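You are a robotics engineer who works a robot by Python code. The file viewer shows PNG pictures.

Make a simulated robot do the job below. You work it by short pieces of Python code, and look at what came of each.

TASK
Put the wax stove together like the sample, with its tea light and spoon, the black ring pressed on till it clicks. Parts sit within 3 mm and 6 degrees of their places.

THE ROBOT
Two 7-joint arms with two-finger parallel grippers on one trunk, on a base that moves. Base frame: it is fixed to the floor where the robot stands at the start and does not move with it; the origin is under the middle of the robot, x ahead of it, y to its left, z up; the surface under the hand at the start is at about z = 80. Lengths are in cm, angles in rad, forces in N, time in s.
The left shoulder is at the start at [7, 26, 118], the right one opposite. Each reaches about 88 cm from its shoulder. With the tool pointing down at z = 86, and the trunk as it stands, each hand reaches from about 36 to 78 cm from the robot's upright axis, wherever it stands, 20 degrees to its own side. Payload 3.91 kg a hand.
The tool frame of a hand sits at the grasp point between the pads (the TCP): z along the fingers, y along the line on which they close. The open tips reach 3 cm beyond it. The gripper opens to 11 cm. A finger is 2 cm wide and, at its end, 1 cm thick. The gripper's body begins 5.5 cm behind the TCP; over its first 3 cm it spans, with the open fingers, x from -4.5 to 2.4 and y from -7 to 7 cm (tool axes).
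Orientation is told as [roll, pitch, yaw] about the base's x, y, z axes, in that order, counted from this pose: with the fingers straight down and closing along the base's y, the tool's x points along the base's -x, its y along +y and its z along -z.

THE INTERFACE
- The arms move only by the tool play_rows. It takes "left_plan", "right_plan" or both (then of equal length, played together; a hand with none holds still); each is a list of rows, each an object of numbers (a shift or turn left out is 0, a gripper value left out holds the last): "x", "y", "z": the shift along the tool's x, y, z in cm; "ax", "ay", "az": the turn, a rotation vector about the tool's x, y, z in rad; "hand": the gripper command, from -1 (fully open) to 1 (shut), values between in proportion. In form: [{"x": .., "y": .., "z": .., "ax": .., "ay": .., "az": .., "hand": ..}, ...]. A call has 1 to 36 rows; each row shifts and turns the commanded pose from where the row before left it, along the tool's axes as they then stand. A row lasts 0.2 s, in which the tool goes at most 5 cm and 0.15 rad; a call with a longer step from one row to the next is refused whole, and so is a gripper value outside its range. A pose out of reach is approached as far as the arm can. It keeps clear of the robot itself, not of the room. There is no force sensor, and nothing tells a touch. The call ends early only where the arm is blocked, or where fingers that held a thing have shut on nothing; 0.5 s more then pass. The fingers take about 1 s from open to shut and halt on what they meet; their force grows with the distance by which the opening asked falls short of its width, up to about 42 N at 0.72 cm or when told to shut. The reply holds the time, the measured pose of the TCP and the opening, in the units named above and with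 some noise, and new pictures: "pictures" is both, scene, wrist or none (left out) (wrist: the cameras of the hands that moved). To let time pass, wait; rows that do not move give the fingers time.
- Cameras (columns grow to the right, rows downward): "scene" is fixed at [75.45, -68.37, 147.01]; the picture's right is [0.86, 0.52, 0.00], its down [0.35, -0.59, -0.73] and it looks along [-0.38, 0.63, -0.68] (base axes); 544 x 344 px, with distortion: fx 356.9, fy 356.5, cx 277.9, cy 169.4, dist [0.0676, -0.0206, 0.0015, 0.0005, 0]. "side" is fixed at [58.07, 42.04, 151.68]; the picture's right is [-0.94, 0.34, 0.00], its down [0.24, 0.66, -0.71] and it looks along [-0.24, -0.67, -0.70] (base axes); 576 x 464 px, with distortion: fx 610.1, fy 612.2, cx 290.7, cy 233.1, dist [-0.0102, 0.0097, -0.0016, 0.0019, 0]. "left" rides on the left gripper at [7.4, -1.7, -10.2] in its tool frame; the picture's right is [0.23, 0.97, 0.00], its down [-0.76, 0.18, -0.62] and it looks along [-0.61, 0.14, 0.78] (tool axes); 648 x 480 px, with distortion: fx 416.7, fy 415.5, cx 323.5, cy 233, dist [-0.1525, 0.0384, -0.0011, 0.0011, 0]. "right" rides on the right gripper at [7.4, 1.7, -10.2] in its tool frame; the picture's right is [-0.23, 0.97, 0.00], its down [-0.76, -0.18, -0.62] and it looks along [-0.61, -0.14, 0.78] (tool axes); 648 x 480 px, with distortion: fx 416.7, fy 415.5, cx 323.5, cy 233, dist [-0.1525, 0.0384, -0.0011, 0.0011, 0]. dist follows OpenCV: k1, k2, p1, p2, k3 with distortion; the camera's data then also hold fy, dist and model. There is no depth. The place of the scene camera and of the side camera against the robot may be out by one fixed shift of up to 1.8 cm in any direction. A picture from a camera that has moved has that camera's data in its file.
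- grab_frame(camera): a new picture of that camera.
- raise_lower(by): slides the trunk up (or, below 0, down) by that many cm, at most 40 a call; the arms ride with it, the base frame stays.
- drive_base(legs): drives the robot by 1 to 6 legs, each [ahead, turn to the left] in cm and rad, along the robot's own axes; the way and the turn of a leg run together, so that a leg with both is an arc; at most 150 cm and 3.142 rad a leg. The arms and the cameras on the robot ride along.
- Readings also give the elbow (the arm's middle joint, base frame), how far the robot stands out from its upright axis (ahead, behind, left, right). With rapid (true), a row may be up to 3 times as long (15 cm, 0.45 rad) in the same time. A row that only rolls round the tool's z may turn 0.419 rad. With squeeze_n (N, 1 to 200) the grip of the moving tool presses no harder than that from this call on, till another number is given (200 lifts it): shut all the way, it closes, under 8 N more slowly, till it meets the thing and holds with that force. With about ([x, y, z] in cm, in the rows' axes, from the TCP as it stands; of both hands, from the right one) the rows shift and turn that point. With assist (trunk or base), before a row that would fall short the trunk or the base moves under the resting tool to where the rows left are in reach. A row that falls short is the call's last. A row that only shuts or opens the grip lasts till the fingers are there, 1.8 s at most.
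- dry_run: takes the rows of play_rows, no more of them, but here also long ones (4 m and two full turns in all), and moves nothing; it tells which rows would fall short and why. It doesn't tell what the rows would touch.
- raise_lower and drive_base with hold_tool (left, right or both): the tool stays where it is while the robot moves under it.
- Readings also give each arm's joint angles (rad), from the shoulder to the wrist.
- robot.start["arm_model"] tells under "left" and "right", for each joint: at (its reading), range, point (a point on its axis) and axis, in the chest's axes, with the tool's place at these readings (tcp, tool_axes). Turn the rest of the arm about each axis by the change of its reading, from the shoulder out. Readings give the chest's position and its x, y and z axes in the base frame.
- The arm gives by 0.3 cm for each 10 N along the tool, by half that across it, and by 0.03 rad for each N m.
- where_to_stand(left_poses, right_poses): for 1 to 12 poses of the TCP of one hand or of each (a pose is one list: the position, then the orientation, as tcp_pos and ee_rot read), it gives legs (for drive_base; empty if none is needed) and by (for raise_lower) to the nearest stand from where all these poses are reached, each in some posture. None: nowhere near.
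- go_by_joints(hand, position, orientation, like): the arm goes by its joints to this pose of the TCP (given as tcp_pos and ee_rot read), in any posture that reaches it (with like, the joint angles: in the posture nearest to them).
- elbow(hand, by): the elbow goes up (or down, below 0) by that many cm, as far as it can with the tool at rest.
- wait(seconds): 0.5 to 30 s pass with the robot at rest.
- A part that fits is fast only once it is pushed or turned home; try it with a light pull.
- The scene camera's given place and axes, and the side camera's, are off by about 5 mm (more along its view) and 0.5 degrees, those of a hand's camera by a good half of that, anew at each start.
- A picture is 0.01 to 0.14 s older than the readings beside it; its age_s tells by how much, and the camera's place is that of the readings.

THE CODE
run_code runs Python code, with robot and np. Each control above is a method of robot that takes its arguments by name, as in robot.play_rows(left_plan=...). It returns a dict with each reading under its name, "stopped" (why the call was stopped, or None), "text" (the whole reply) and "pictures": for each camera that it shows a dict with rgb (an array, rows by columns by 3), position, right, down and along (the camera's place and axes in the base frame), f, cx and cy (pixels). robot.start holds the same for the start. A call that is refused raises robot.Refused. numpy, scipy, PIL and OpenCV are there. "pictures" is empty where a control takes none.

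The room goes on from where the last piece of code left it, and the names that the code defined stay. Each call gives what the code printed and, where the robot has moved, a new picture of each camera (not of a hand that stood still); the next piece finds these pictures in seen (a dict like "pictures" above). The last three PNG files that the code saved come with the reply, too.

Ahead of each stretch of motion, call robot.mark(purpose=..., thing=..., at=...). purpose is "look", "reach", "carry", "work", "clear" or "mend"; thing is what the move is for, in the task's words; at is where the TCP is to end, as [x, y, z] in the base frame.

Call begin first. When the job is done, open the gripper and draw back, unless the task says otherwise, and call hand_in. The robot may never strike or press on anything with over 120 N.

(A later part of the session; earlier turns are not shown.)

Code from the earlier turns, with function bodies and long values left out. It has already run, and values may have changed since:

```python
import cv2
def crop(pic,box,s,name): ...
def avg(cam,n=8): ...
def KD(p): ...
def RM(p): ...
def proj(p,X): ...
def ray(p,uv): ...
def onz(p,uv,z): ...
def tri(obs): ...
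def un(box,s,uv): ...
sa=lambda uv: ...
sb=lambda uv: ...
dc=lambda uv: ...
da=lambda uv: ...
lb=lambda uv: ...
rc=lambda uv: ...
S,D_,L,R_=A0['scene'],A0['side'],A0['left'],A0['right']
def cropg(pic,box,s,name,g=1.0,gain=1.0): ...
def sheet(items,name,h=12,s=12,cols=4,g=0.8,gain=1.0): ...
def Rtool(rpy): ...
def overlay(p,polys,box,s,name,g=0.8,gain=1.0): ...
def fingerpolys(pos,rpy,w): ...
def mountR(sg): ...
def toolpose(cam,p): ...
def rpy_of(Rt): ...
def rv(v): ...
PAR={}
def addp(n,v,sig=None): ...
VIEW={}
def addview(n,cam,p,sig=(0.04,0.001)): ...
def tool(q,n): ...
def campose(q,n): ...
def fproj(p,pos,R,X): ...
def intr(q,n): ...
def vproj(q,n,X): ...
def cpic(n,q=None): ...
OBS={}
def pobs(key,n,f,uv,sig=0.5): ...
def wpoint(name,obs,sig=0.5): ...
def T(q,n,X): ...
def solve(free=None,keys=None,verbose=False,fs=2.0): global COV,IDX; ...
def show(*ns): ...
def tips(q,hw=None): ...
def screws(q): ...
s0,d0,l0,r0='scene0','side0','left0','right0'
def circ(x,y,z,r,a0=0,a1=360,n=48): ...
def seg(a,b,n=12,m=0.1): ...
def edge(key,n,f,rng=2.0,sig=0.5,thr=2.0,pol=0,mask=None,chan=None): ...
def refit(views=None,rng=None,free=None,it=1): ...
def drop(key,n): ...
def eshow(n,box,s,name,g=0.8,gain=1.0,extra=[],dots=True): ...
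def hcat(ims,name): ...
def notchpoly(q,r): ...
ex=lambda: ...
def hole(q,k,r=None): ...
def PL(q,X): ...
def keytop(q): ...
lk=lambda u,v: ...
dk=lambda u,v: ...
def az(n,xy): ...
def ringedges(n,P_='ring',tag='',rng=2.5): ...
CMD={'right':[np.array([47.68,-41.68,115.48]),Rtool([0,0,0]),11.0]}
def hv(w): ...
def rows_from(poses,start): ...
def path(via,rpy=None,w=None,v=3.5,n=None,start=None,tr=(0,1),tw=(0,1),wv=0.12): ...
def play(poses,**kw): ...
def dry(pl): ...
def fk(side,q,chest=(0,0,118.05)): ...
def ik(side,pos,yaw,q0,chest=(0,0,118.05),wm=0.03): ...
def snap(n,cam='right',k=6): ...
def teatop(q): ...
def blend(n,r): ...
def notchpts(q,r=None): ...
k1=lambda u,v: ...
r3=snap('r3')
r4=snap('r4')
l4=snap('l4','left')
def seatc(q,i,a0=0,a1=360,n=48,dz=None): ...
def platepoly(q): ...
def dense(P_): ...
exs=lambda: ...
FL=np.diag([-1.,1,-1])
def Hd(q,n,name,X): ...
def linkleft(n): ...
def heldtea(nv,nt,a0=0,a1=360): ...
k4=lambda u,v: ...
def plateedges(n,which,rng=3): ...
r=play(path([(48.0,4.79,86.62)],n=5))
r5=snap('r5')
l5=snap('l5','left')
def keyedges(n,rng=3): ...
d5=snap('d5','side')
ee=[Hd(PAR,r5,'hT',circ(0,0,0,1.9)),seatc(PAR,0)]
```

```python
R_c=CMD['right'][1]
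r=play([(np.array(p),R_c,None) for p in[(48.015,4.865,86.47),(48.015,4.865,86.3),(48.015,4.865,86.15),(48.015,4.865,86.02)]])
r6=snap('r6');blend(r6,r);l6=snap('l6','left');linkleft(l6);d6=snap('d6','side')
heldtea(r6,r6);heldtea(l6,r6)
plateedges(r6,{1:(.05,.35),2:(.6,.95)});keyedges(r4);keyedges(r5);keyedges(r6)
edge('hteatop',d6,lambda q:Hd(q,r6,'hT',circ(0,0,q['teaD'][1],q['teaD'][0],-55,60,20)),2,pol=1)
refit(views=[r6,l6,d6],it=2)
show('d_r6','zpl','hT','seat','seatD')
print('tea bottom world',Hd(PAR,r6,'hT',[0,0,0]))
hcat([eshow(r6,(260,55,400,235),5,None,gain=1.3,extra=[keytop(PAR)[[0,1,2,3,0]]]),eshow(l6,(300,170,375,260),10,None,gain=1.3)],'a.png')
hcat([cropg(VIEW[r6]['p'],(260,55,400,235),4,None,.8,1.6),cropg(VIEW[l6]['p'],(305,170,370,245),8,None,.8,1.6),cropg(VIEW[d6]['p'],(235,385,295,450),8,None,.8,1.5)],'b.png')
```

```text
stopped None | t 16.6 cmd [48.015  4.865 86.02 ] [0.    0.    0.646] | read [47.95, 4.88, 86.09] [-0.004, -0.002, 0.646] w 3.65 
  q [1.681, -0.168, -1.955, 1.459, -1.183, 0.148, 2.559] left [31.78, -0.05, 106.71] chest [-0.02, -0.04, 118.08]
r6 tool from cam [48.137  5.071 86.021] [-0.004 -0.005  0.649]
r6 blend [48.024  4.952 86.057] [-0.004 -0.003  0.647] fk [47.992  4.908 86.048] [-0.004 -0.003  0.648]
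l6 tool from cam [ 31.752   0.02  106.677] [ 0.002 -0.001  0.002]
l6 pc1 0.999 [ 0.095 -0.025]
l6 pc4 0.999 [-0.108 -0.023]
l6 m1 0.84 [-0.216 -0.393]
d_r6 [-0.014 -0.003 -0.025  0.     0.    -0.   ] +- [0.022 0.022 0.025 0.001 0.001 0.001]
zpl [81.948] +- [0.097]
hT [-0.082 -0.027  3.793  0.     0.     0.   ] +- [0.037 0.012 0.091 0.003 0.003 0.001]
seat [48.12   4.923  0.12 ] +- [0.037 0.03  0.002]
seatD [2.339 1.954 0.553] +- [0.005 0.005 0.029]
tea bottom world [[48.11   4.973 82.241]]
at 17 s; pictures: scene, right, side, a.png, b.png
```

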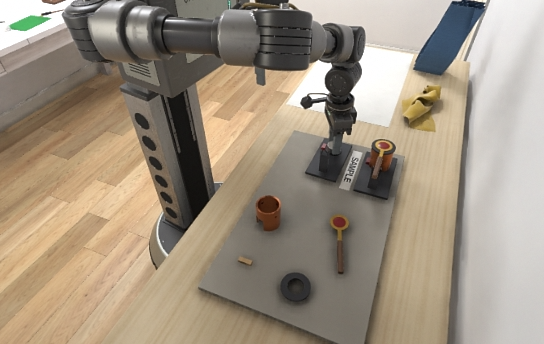

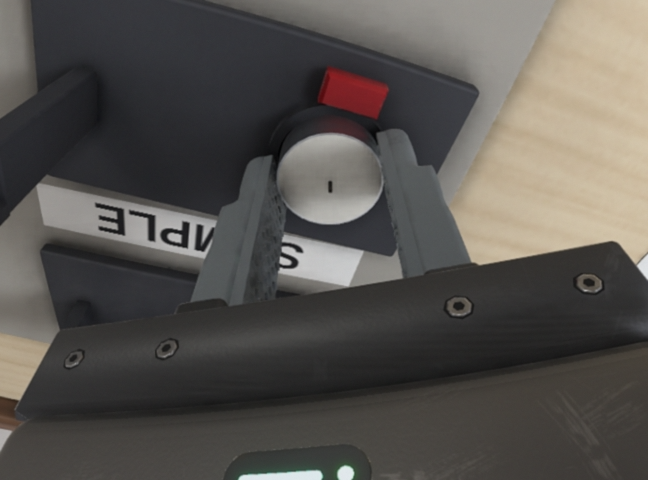

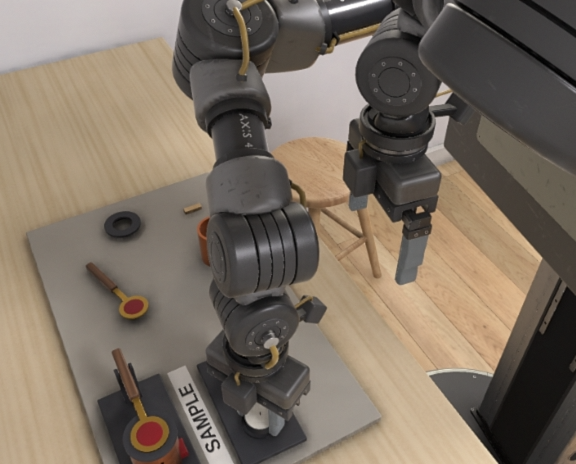

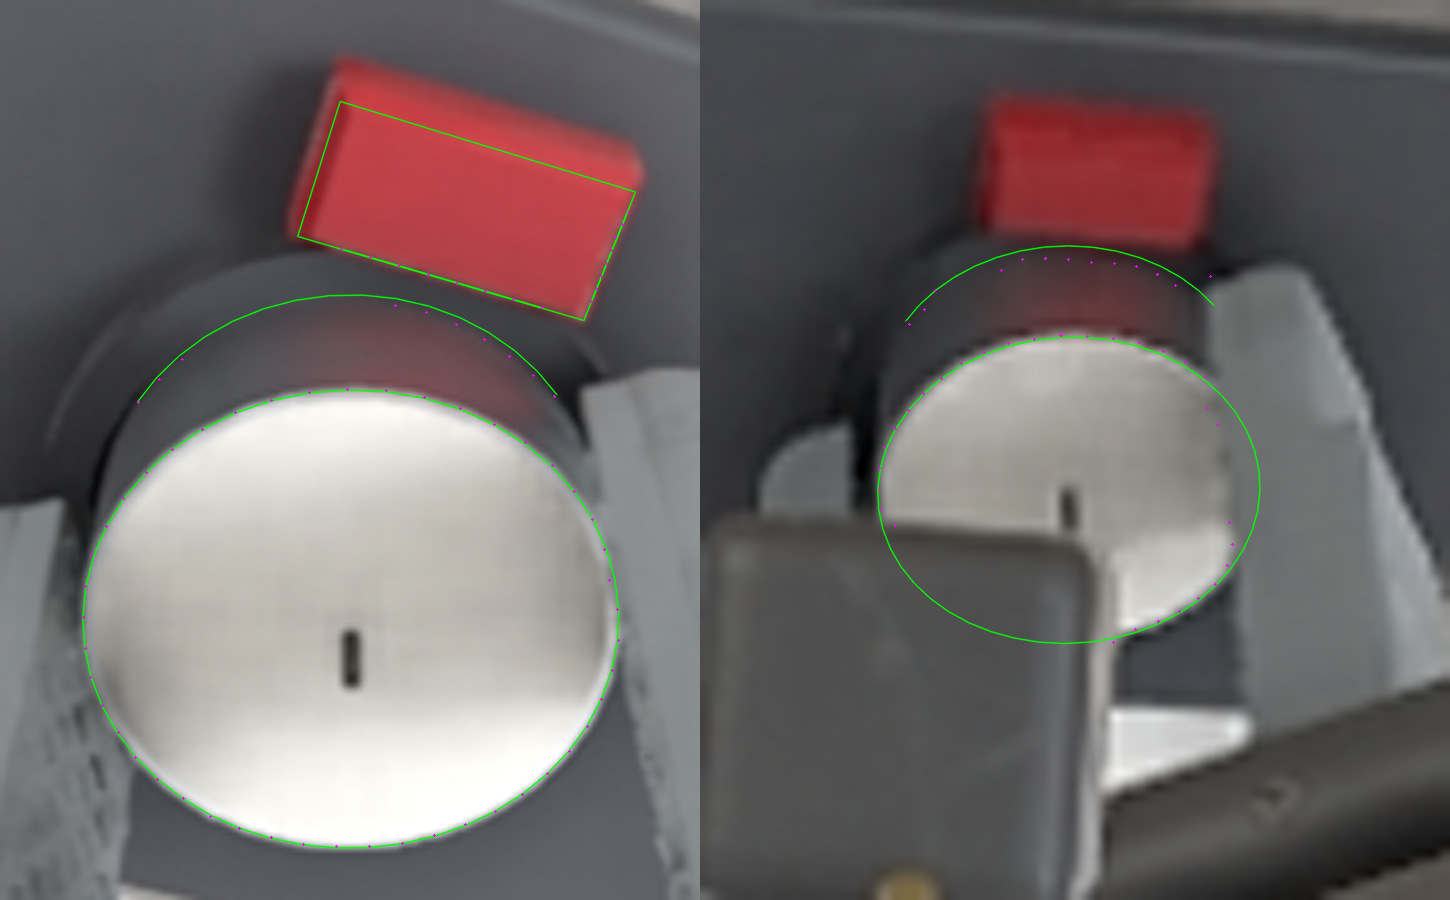

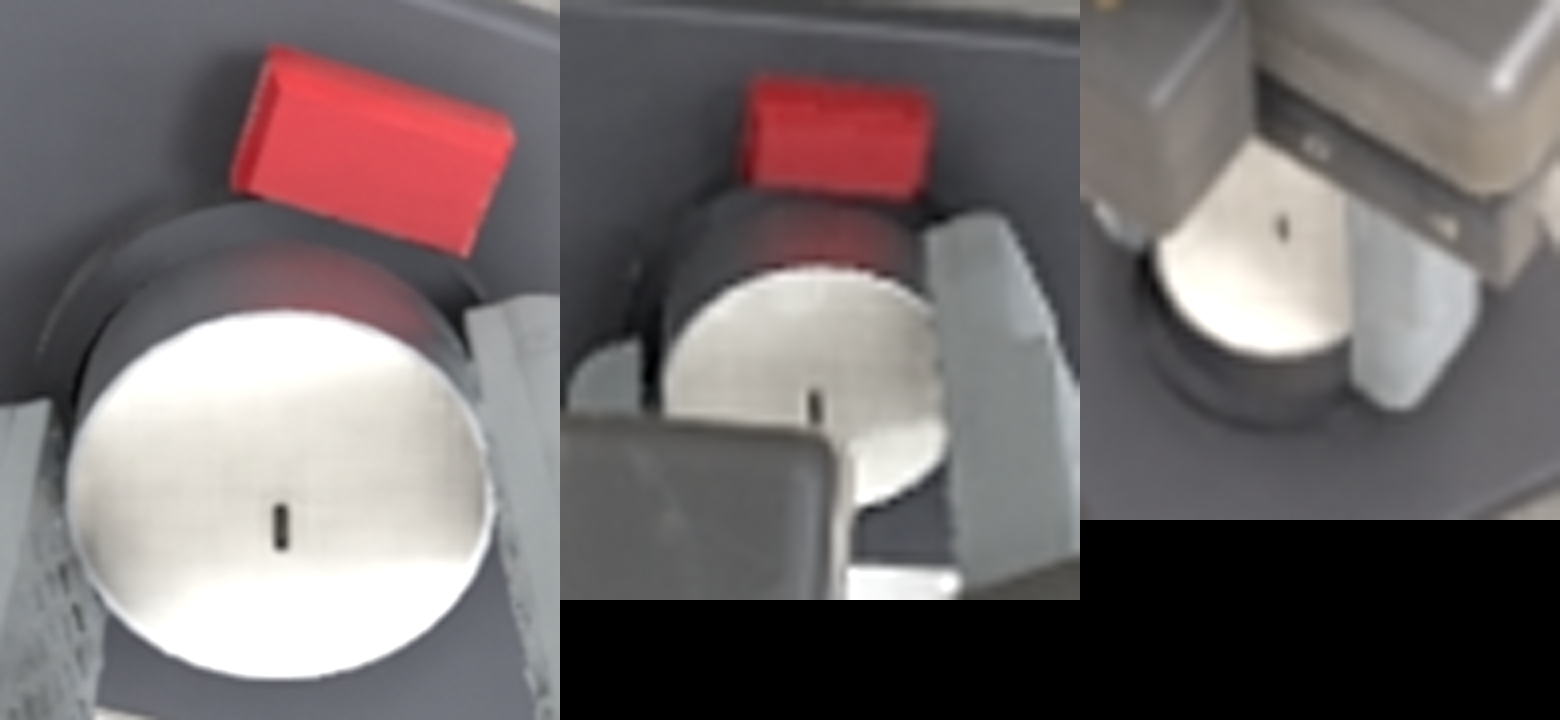

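```python
drop('hteabot',r6);drop('hteabot',l6)
r=play([(np.array(p),R_c,None) for p in[(48.015,4.85,85.85),(48.015,4.84,85.72)]])
r7=snap('r7');blend(r7,r);l7=snap('l7','left');linkleft(l7);d7=snap('d7','side')
heldtea(r7,r7);heldtea(l7,r7);drop('hteabot',r7);drop('hteabot',l7)
plateedges(r7,{1:(.05,.35),2:(.6,.95)});keyedges(r7)
edge('hteatop',d7,lambda q:Hd(q,r7,'hT',circ(0,0,q['teaD'][1],q['teaD'][0],-55,60,20)),2,pol=1)
refit(views=[r7,l7,d7],it=1,free=['d_r7','d_l7'])
print('tea bottom world',Hd(PAR,r7,'hT',[0,0,0]),PAR['zpl'])
if Hd(PAR,r7,'hT',[0,0,0])[0,2]<82.12:
    robot.mark(purpose="clear",thing="tea light",at=[48.0,4.84,90])
    r=play([(CMD['right'][0],R_c,5.2)])
```

```text
stopped None | t 17.3 cmd [48.015  4.84  85.72 ] [0.    0.    0.646] | read [47.98, 4.94, 85.93] [-0.004, -0.004, 0.646] w 3.65 
  q [1.677, -0.166, -1.955, 1.461, -1.182, 0.143, 2.559] left [31.77, -0.05, 106.72] chest [-0.03, -0.03, 118.09]
r7 tool from cam [48.09   4.996 85.845] [-0.004 -0.005  0.648]
r7 blend [48.013  4.944 85.89 ] [-0.004 -0.004  0.647] fk [47.953  4.862 85.881] [-0.003 -0.003  0.648]
l7 tool from cam [ 31.745   0.02  106.679] [ 0.002 -0.001  0.002]
l7 pc1 0.987 [ 0.377 -0.08 ]
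l7 pc4 0.999 [-0.105 -0.007]
l7 m1 0.761 [-0.805 -0.331]
tea bottom world [[48.101  4.97  82.096]] [81.948]
stopped None | t 17.9 cmd [48.015  4.84  85.72 ] [0.    0.    0.646] | read [48.0, 4.86, 85.74] [-0.002, -0.004, 0.646] w 5.17 
  q [1.676, -0.168, -1.957, 1.459, -1.182, 0.143, 2.557] left [31.79, -0.05, 106.7] chest [0.0, -0.04, 118.08]
at 18 s; pictures: scene, right, side
```

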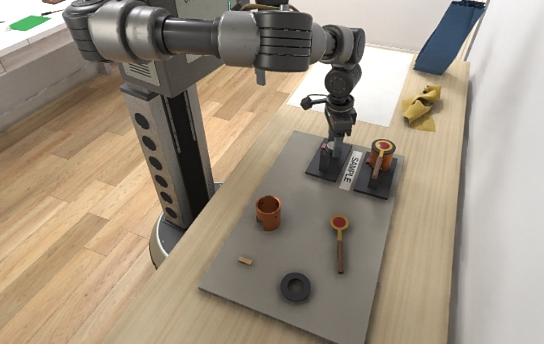

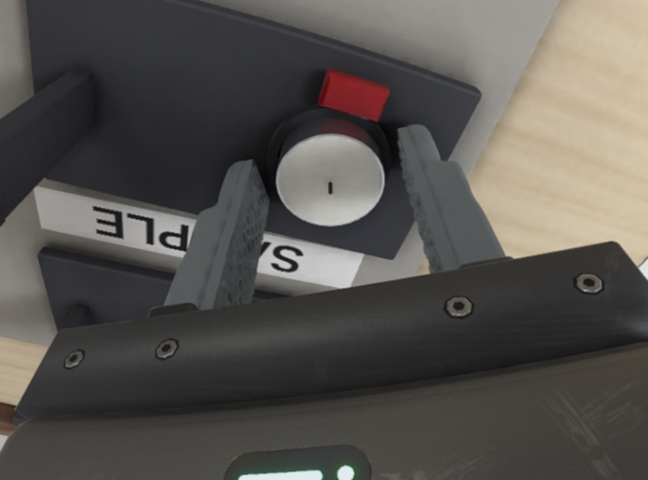

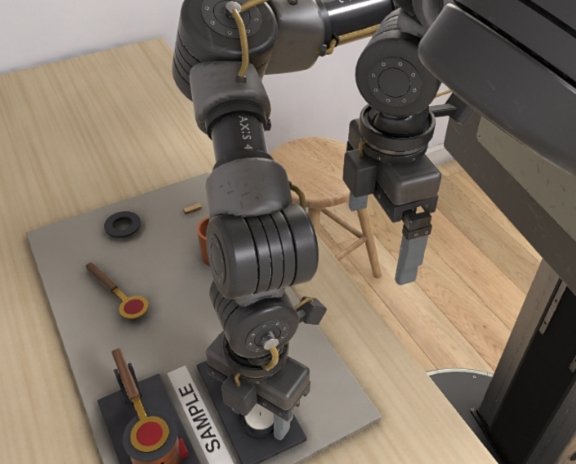

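```python
r8=snap('r8');blend(r8,r)
print('post tops',tri([(cpic(d0),dk(373,66)),(cpic(r4),(51,90))]),tri([(cpic(d0),dk(281,103)),(cpic(r4),(55,140))]))
x,y,a=PAR['slv'];print(x,y,np.degrees(a),np.degrees(PAR['seat'][2]))
robot.mark(purpose="reach",thing="copper body of the wax stove",at=[float(x),float(y),87.1])
ps=path([(48.015,4.84,95),(46.8,-10,95.5),(x,y,95.5),(x,y,91.0)],rpy=[0,0,np.radians(97)],w=7.4,v=4.2,tr=(.2,.95),tw=(.25,.7),wv=.135)
print(np.array([p for p,_,_ in ps]))
print(robot.dry_run(right_plan=rows_from(ps,CMD['right']))['text'])
r=play(ps)
r9=snap('r9');blend(r9,r);l9=snap('l9','left');linkleft(l9);d9=snap('d9','side');s9=snap('s9','scene')
addp('tea2',[48.1,4.93,83.7,0,0],np.array([1,1,1,.1,.1]))
def tea2(q,a0=0,a1=360): h=q['tea2'];return circ(0,0,0,q['teaD'][0],a0,a1)@rv([h[3],h[4],0]).T+h[:3]
for n in(r8,l9,d9): edge('tea2',n,tea2,2.5,pol=1)
def slvtop(q,i,a0=0,a1=360): return circ(*q['slv'][:2],q['zmat'][0]+q['slvD'][2],q['slvD'][i],a0,a1)
edge('slvo',r9,lambda q:slvtop(q,0),3);edge('slvi',r9,lambda q:slvtop(q,1),3)
hcat([eshow(r9,(240,20,420,240),4,None,extra=ex()[:3]),cropg(VIEW[r9]['p'],(240,20,420,240),4,None)],'a.png')
hcat([eshow(l9,(300,170,375,260),9,None,gain=1.3),eshow(d9,(230,385,300,450),10,None,gain=1.3)],'b.png')
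```

```text
r8 tool from cam [48.027  4.947 85.733] [-0.001 -0.006  0.648]
r8 blend [47.998  4.892 85.749] [-0.002 -0.004  0.647] fk [47.942  4.869 85.796] [-0.004 -0.002  0.65 ]
post tops (array([48.309, -4.813, 88.562]), [array([0.6, 1.1]), array([-5.3,  0.7])]) (array([50.111, -4.57 , 88.59 ]), [array([0.6, 1.1]), array([-4.8,  0.8])])
45.49189631061165 -25.398845007325 -113.36074872046954 6.887607071140353
[[ 48.015   4.836  86.158]
 [ 48.01    4.774  87.392]
 [ 47.987   4.497  89.292]
 [ 47.92    3.683  91.64 ]
 [ 47.768   1.819  93.886]
 [ 47.521  -1.192  95.113]
 [ 47.234  -4.691  95.316]
 [ 46.935  -8.311  95.405]
 [ 46.633 -11.932  95.464]
 [ 46.337 -15.439  95.495]
 [ 46.059 -18.719  95.479]
 [ 45.812 -21.627  95.095]
 [ 45.62  -23.889  94.103]
 [ 45.519 -25.085  92.632]
 [ 45.494 -25.38   91.437]
 [ 45.492 -25.399  91.   ]]
every row is in reach
stopped None | t 21.6 cmd [ 45.492 -25.399  91.   ] [0.    0.    1.693] | read [45.56, -25.39, 90.92] [0.0, 0.0, 1.692] w 7.37 
  q [1.894, 0.618, -2.094, 2.098, -1.157, 0.065, 1.304] left [31.77, -0.05, 106.72] chest [-0.02, -0.04, 118.1]
r9 tool from cam [ 45.656 -25.179  90.878] [-0.001  0.     1.692]
r9 blend [ 45.584 -25.313  90.925] [-0.     0.     1.692] fk [ 45.512 -25.374  91.016] [-0.001  0.001  1.691]
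l9 tool from cam [ 31.754   0.01  106.678] [ 0.002 -0.001  0.002]
l9 pc1 0.991 [ 0.312 -0.138]
l9 pc4 0.991 [ 0.006 -0.151]
l9 m1 0.719 [-0.569 -0.71 ]
at 22 s; pictures: scene, right, side, a.png, b.png
```

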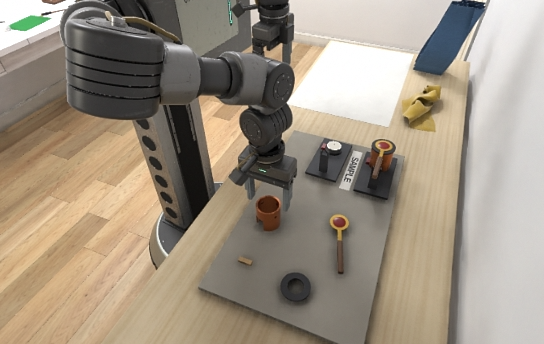

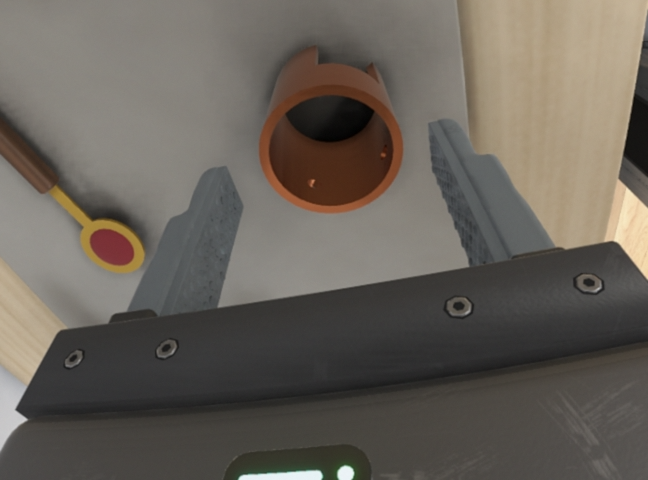

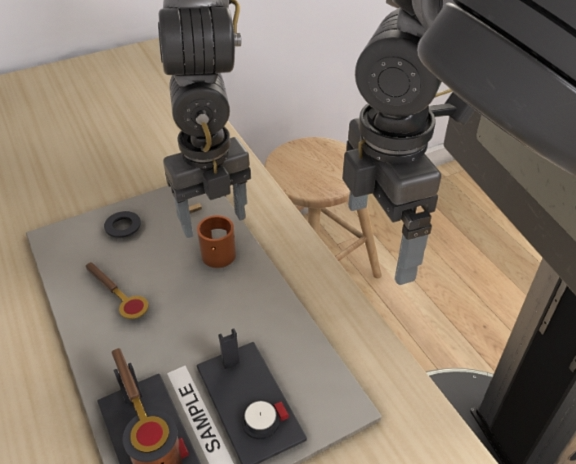

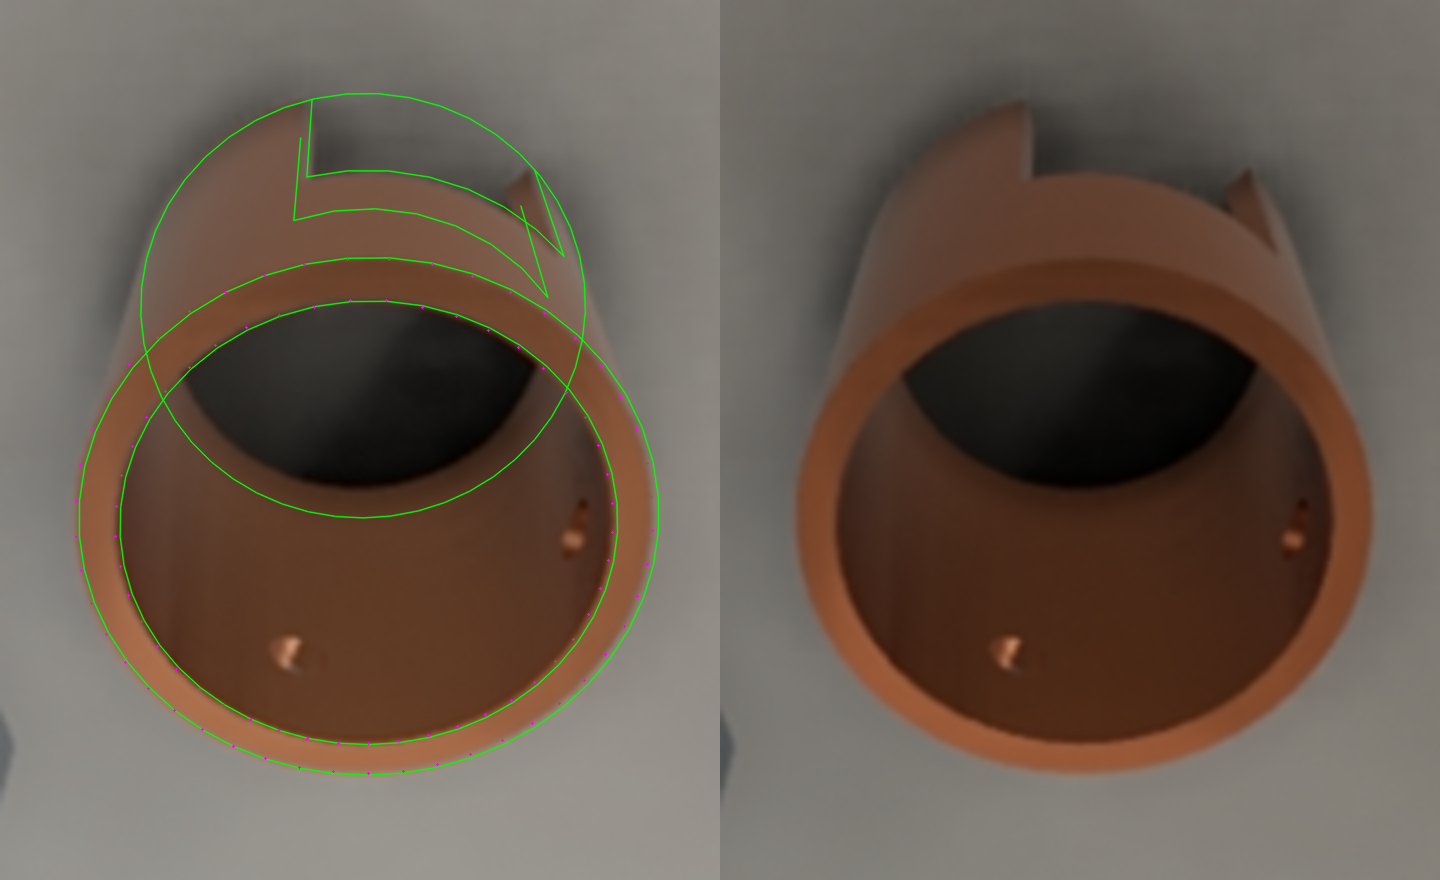

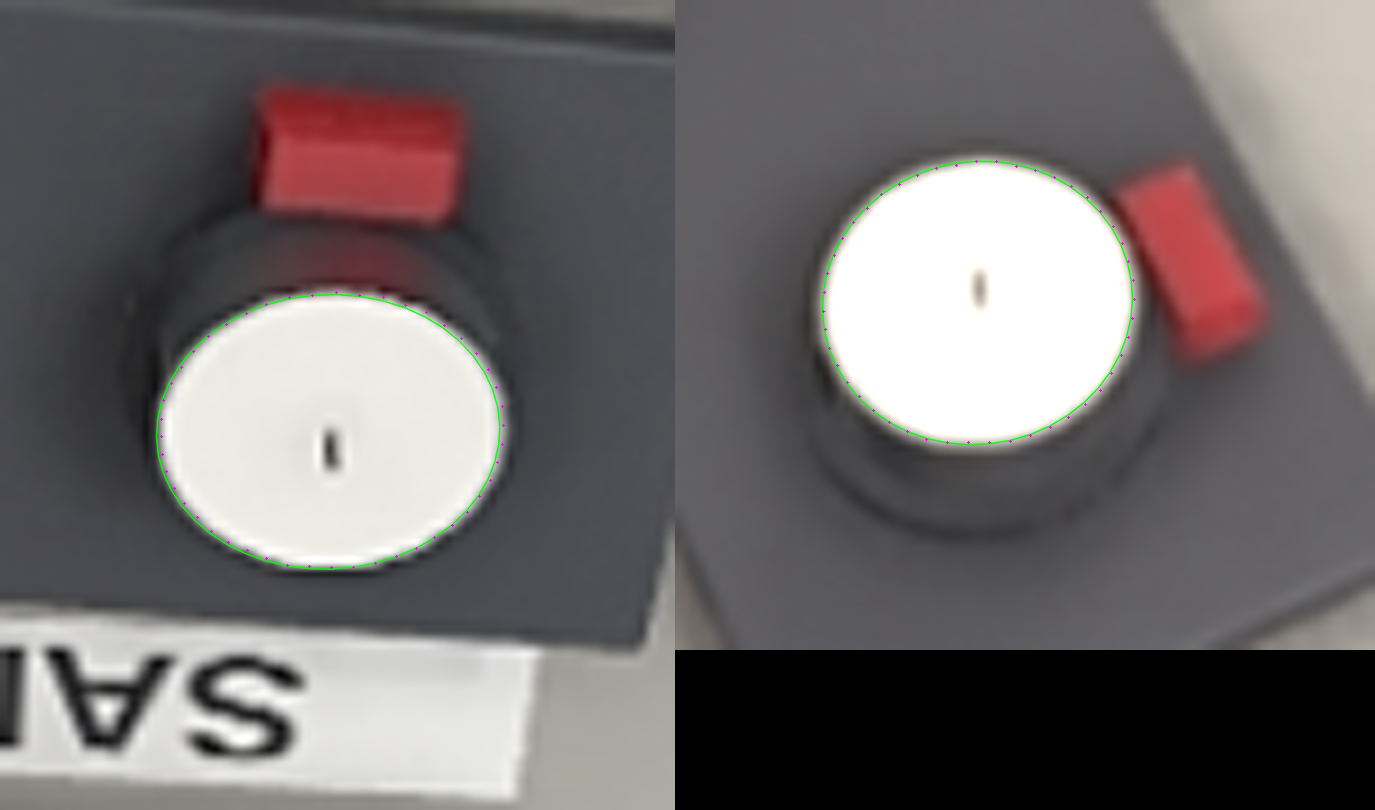

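```python
k9=lambda u,v:un((240,20),4,(u-720,v))
pobs(('notch',r9),r9,notchpts,[k9(1252,166),k9(1279,256),k9(1024,180),k9(1026,99)],.7)
edge('slvbi',r9,lambda q:circ(*q['slv'][:2],q['zmat'][0],q['slvD'][1],40,130,16),3,chan=[1,-.5,-.5])
edge('slvb',r9,lambda q:circ(*q['slv'][:2],q['zmat'][0],q['slvD'][0],-75,-25,10),3,chan=[1,-.5,-.5],thr=1)
edge('spo',r9,lambda q:circ(*q['spn'],q['spnD'][0],-45,275),3)
edge('spi',r9,lambda q:circ(*q['spn'],q['spnD'][1]),3)
plateedges(r8,{1:(.05,.35),2:(.6,.95)});keyedges(r8)
refit(views=[r8,r9,l9,d9],it=2)
show('c_right','fin','d_r8','d_r9','zmat','zpl','teaD','tea2','slv','slvD','notch','seat','seatD','keyD','spn')
t,Rt=tool(PAR,r9);print('sleeve top in tool',Rt.T@(np.r_[PAR['slv'][:2],PAR['zmat']+PAR['slvD'][2]]-t))
for n_ in(r6,r7):print(Hd(PAR,n_,'hT',[0,0,0]))
```

```text
c_right [ 0.166 -0.114 -0.265 -0.     0.006 -0.001] +- [0.038 0.018 0.089 0.002 0.001 0.001]
fin [0.957 5.524 3.068 0.012] +- [0.01  0.027 0.082 0.026]
d_r8 [ 0.029  0.042 -0.001  0.    -0.     0.   ] +- [0.019 0.019 0.023 0.001 0.001 0.001]
d_r9 [-0.026 -0.009  0.026 -0.    -0.    -0.001] +- [0.024 0.022 0.023 0.001 0.001 0.001]
zmat [81.076] +- [0.09]
zpl [81.929] +- [0.094]
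teaD [1.902 1.626] +- [0.003 0.01 ]
tea2 [48.081  4.957 83.725 -0.003  0.   ] +- [0.032 0.026 0.091 0.006 0.005]
slv [ 45.511 -25.397  -1.979] +- [0.025 0.03  0.005]
slvD [2.782 2.393 5.973] +- [0.004 0.004 0.015]
notch [1.384 3.288] +- [0.014 0.062]
seat [48.128  4.923  0.12 ] +- [0.031 0.026 0.002]
seatD [2.339 1.955 0.566] +- [0.005 0.004 0.027]
keyD [2.336 3.318 1.043 0.833] +- [0.015 0.027 0.01  0.047]
spn [ 60.009 -18.232  82.461] +- [0.029 0.03  0.091]
sleeve top in tool [0.067 0.059 3.902]
[[48.117  4.972 82.213]]
[[48.11   4.968 82.073]]
at 22 s; pictures: none, as the robot has not moved
```

```python
ps=path([(45.49,-25.41,87.1)],n=4);ps.append((ps[-1][0],ps[-1][1],0))
r=play(ps,squeeze_n=20)
r10=snap('r10');blend(r10,r);d10=snap('d10','side');l10=snap('l10','left');linkleft(l10)
hcat([eshow(r10,(220,40,440,300),3,None,extra=ex()[:3]+[slvtop(PAR,0),slvtop(PAR,1)]),cropg(VIEW[r10]['p'],(220,40,440,300),3,None)],'a.png')
```

```text
stopped None | t 25.1 cmd [ 45.49 -25.41  87.1 ] [0.    0.    1.693] | read [45.56, -25.35, 87.09] [0.002, -0.002, 1.692] w 5.55 
  q [1.803, 0.609, -2.11, 2.059, -1.126, -0.014, 1.274] left [31.8, -0.08, 106.71] chest [0.01, -0.07, 118.1]
r10 tool from cam [ 45.487 -25.213  87.274] [ 0.002 -0.002  1.693]
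r10 blend [ 45.528 -25.301  87.181] [ 0.002 -0.002  1.692] fk [ 45.53  -25.343  87.221] [ 0.    -0.     1.692]
l10 tool from cam [ 31.78   -0.017 106.676] [ 0.002 -0.     0.002]
l10 pc1 0.982 [ 0.474 -0.131]
l10 pc4 0.993 [ 0.102 -0.106]
l10 m1 0.817 [-0.702 -0.83 ]
at 25 s; pictures: scene, right, side, a.png
```

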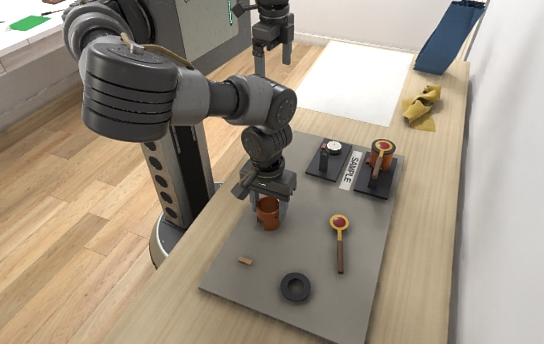

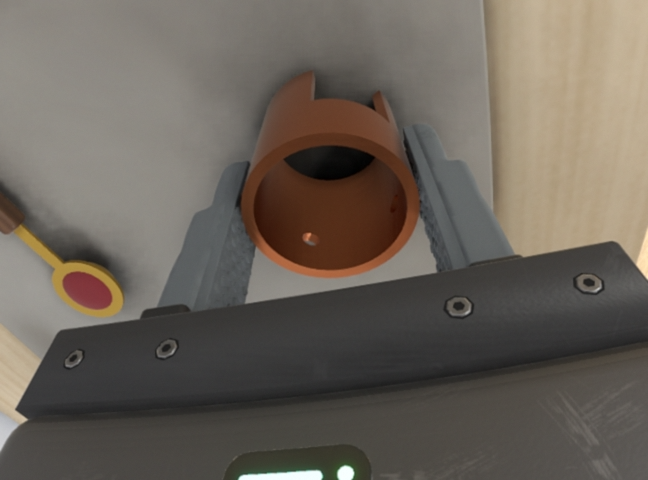

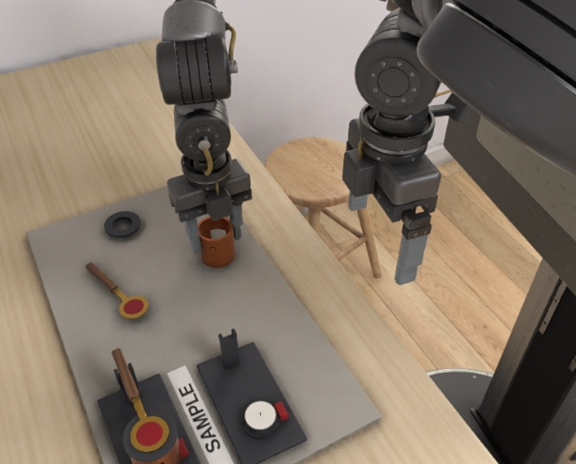

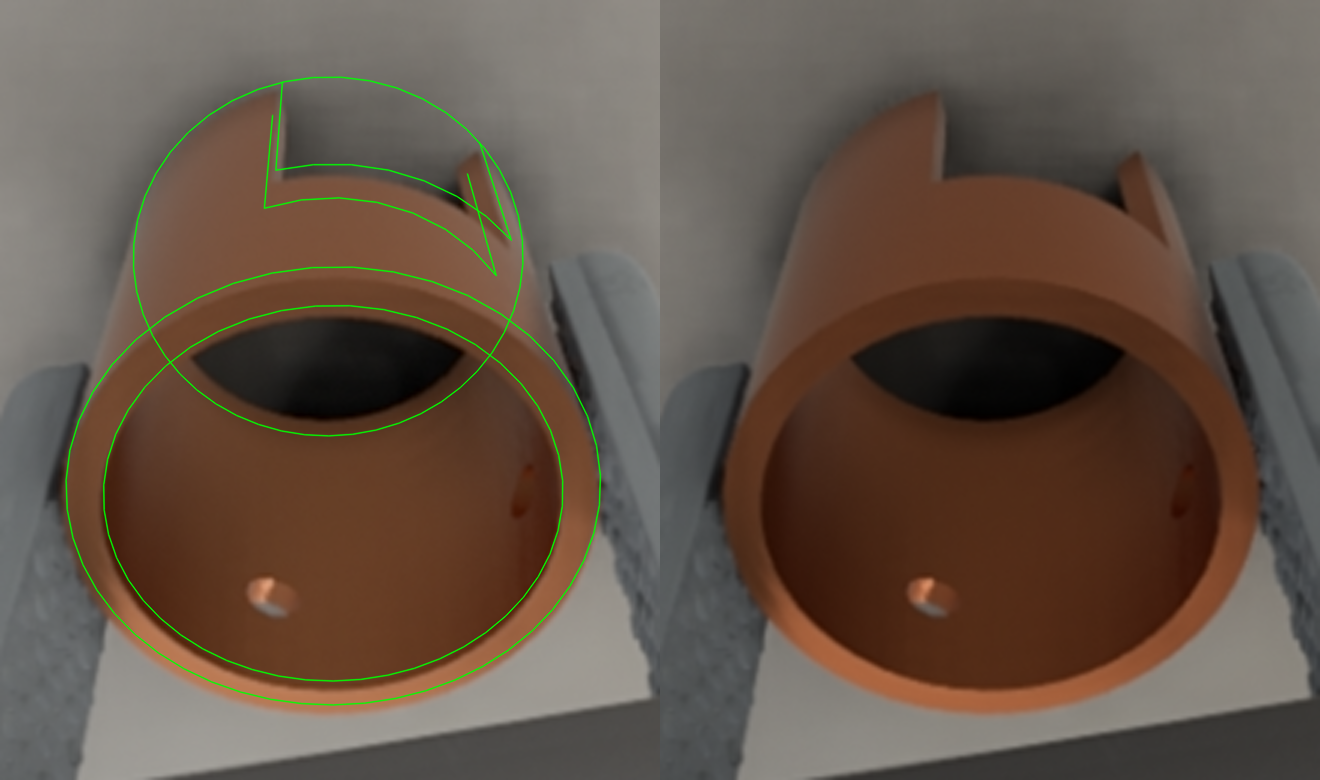

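```python
addp('hS',[0,0,6.05,0,0,0],np.array([.3,.04,.3,.005,.02,1e-4]));addp('hSa',PAR['slv'][2]-1.692,.1)
def hnotch(q,nt):
    r=q['slvD'][0];w,h=q['notch'];b=np.arcsin(w/r);a=q['hSa'][0]
    return Hd(q,nt,'hS',[[r*np.cos(a+s*b),r*np.sin(a+s*b),z] for s,z in((-1,0),(-1,h),(1,h),(1,0))])
def hcirc(q,nt,i,top,a0=0,a1=360,n=48): return Hd(q,nt,'hS',circ(0,0,q['slvD'][2]*top,q['slvD'][i],a0,a1,n))
RED=[1,-.5,-.5]
def heldslv(n):
    edge('hso',n,lambda q:hcirc(q,n,0,1),3);edge('hsi',n,lambda q:hcirc(q,n,1,1),3)
    edge('hsb',n,lambda q:hcirc(q,n,0,0,187,235,12),3,chan=RED,thr=1);edge('hsbi',n,lambda q:hcirc(q,n,1,0,-50,30,14),3,chan=RED)
heldslv(r10)
kk=lambda u,v:un((220,40),3,(u-660,v))
NOT=[kk(1139,149),kk(1170,248),kk(932,182),kk(938,88)]
pobs(('notch',r10),r10,lambda q:hnotch(q,r10),NOT,.8)
OBS['slvonmat']=lambda q:(hcirc(q,r10,0,0,0,270,4)[:,2]-q['zmat'][0])/.02
edge('spo',r10,lambda q:circ(*q['spn'],q['spnD'][0],-45,275),3);edge('spi',r10,lambda q:circ(*q['spn'],q['spnD'][1]),3)
edge('hsb',d10,lambda q:hcirc(q,r10,0,0,-90,60,24),2,chan=RED)
edge('hsb',l10,lambda q:hcirc(q,r10,0,0,-35,50,24),2,chan=RED)
refit(views=[r10,d10,l10],it=2,free=['hS','hSa','d_r10','d_l10']);refit(views=[r10,d10,l10])
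show('d_r10','hS','hSa','slvD','notch','seat','zpl','zmat','tea2');print(Hd(PAR,r10,'hS',[0,0,0]),PAR['slv'])
yawp=PAR['seat'][2]+np.pi-PAR['hSa'][0]-2*np.pi;print(np.degrees(yawp))
hcat([eshow(r10,(220,40,440,300),3,None,extra=[hnotch(PAR,r10)]),eshow(l10,(0,85,90,190),7,None)],'a.png')
```

```text
d_r10 [ 0.066 -0.029 -0.043 -0.002 -0.003  0.   ] +- [0.024 0.023 0.021 0.001 0.001 0.001]
hS [ 0.064 -0.004  6.02   0.     0.003  0.   ] +- [0.029 0.013 0.085 0.002 0.001 0.   ]
hSa [-3.665] +- [0.006]
slvD [2.78  2.391 5.983] +- [0.004 0.003 0.013]
notch [1.387 3.317] +- [0.01  0.044]
seat [48.106  4.911  0.12 ] +- [0.029 0.025 0.002]
zpl [81.943] +- [0.09]
zmat [81.097] +- [0.086]
tea2 [48.059  4.947 83.741 -0.003  0.001] +- [0.03  0.025 0.087 0.006 0.005]
[[ 45.613 -25.393  81.118]] [ 45.484 -25.411  -1.979]
36.90578331076939
at 25 s; pictures: a.png
```

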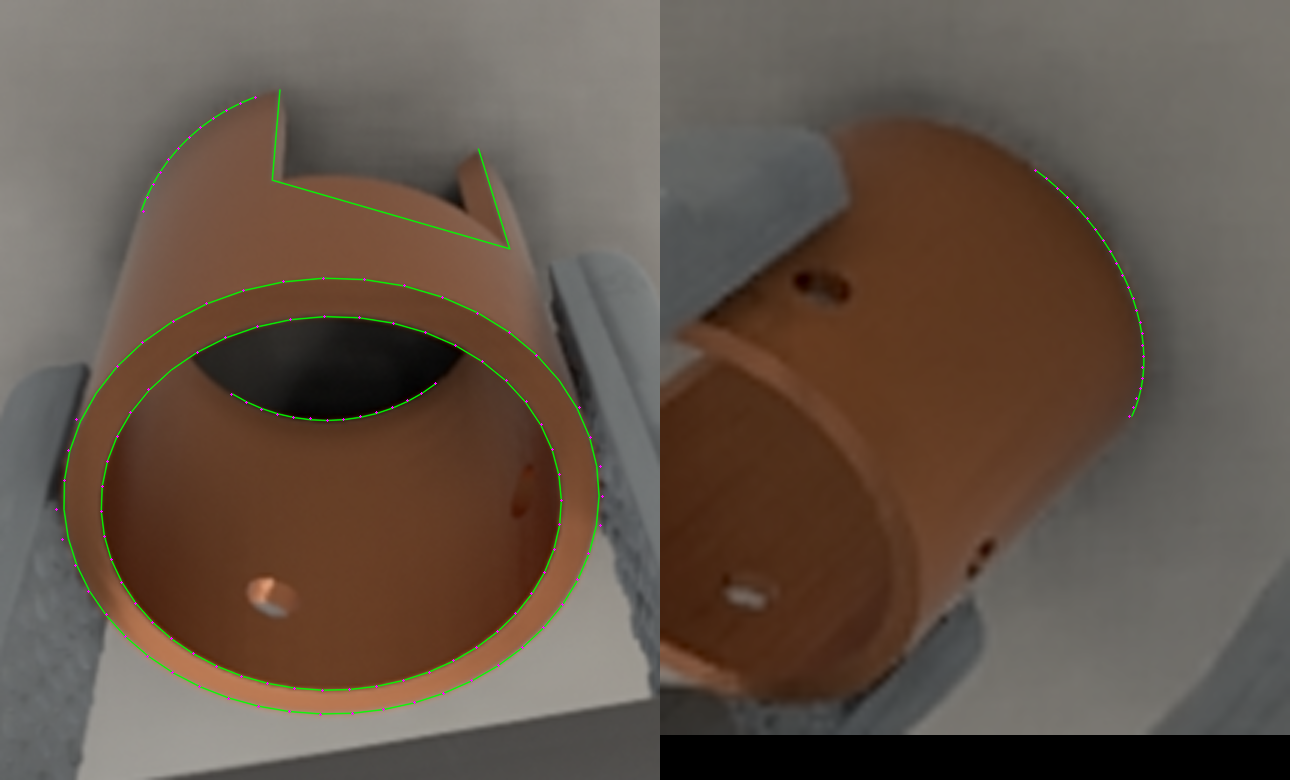

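```python
robot.mark(purpose="carry",thing="copper body of the wax stove",at=[48.14,4.92,88.1])
ps=path([(45.49,-25.41,97.5),(46.8,-10,98),(48.14,4.92,98),(48.14,4.92,92.5),(48.14,4.92,89.1)],rpy=[0,0,yawp],v=3.6,tr=(.2,.8),wv=.135)
print(np.array([p for p,_,_ in ps]))
print(robot.dry_run(right_plan=rows_from(ps,CMD['right']))['text'])
r=play(ps)
r11=snap('r11');blend(r11,r);d11=snap('d11','side');l11=snap('l11','left');linkleft(l11);s11=snap('s11','scene')
def slvviews(rn,ln,dn,sn,name):
    ee=[hcirc(PAR,rn,0,0),hnotch(PAR,rn),keytop(PAR)[[0,1,2,3,0]]]
    hcat([eshow(rn,(250,20,420,220),4,None,gain=1.3,extra=ee),eshow(ln,(300,170,375,260),9,None,gain=1.3,extra=ee)],name+'1.png')
    hcat([cropg(VIEW[rn]['p'],(250,20,420,220),4,None,.8,1.6),cropg(VIEW[ln]['p'],(300,170,375,260),9,None,.8,1.6)],name+'2.png')
    hcat([eshow(dn,(225,380,300,450),10,None,gain=1.4,extra=ee),eshow(sn,(312,122,356,168),15,None,gain=1.4,extra=ee)],name+'3.png')
slvviews(r11,l11,d11,s11,'v')
```

```text
[[ 45.49  -25.408  87.426]
 [ 45.493 -25.38   88.358]
 [ 45.503 -25.258  89.825]
 [ 45.532 -24.911  91.736]
 [ 45.601 -24.107  93.937]
 [ 45.738 -22.491  96.057]
 [ 45.958 -19.91   97.428]
 [ 46.223 -16.792  97.779]
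 [ 46.504 -13.513  97.868]
 [ 46.795 -10.166  97.936]
 [ 47.089  -6.819  97.98 ]
 [ 47.38   -3.539  97.999]
 [ 47.663  -0.396  97.933]
 [ 47.924   2.51   97.488]
 [ 48.121   4.713  96.089]
 [ 48.14    4.92   93.775]
 [ 48.14    4.92   91.831]
 [ 48.14    4.92   90.359]
 [ 48.14    4.92   89.426]
 [ 48.14    4.92   89.1  ]]
every row is in reach
stopped None | t 29.4 cmd [48.14  4.92 89.1 ] [0.    0.    0.644] | read [48.04, 5.07, 89.21] [-0.003, 0.004, 0.646] w 5.55 
  q [1.775, -0.173, -1.974, 1.492, -1.152, 0.236, 2.599] left [31.8, -0.05, 106.71] chest [0.01, -0.04, 118.08]
r11 tool from cam [48.203  5.116 89.231] [-0.003  0.001  0.647]
r11 blend [48.103  5.067 89.221] [-0.003  0.003  0.646] fk [48.069  4.973 89.231] [-0.003  0.004  0.645]
l11 tool from cam [ 31.78    0.011 106.665] [ 0.002 -0.     0.002]
l11 pc1 0.99 [0.332 0.144]
l11 pc4 0.998 [-0.032 -0.04 ]
l11 m1 0.989 [-0.483 -0.649]
at 29 s; pictures: scene, right, side, v1.png, v2.png, v3.png
```

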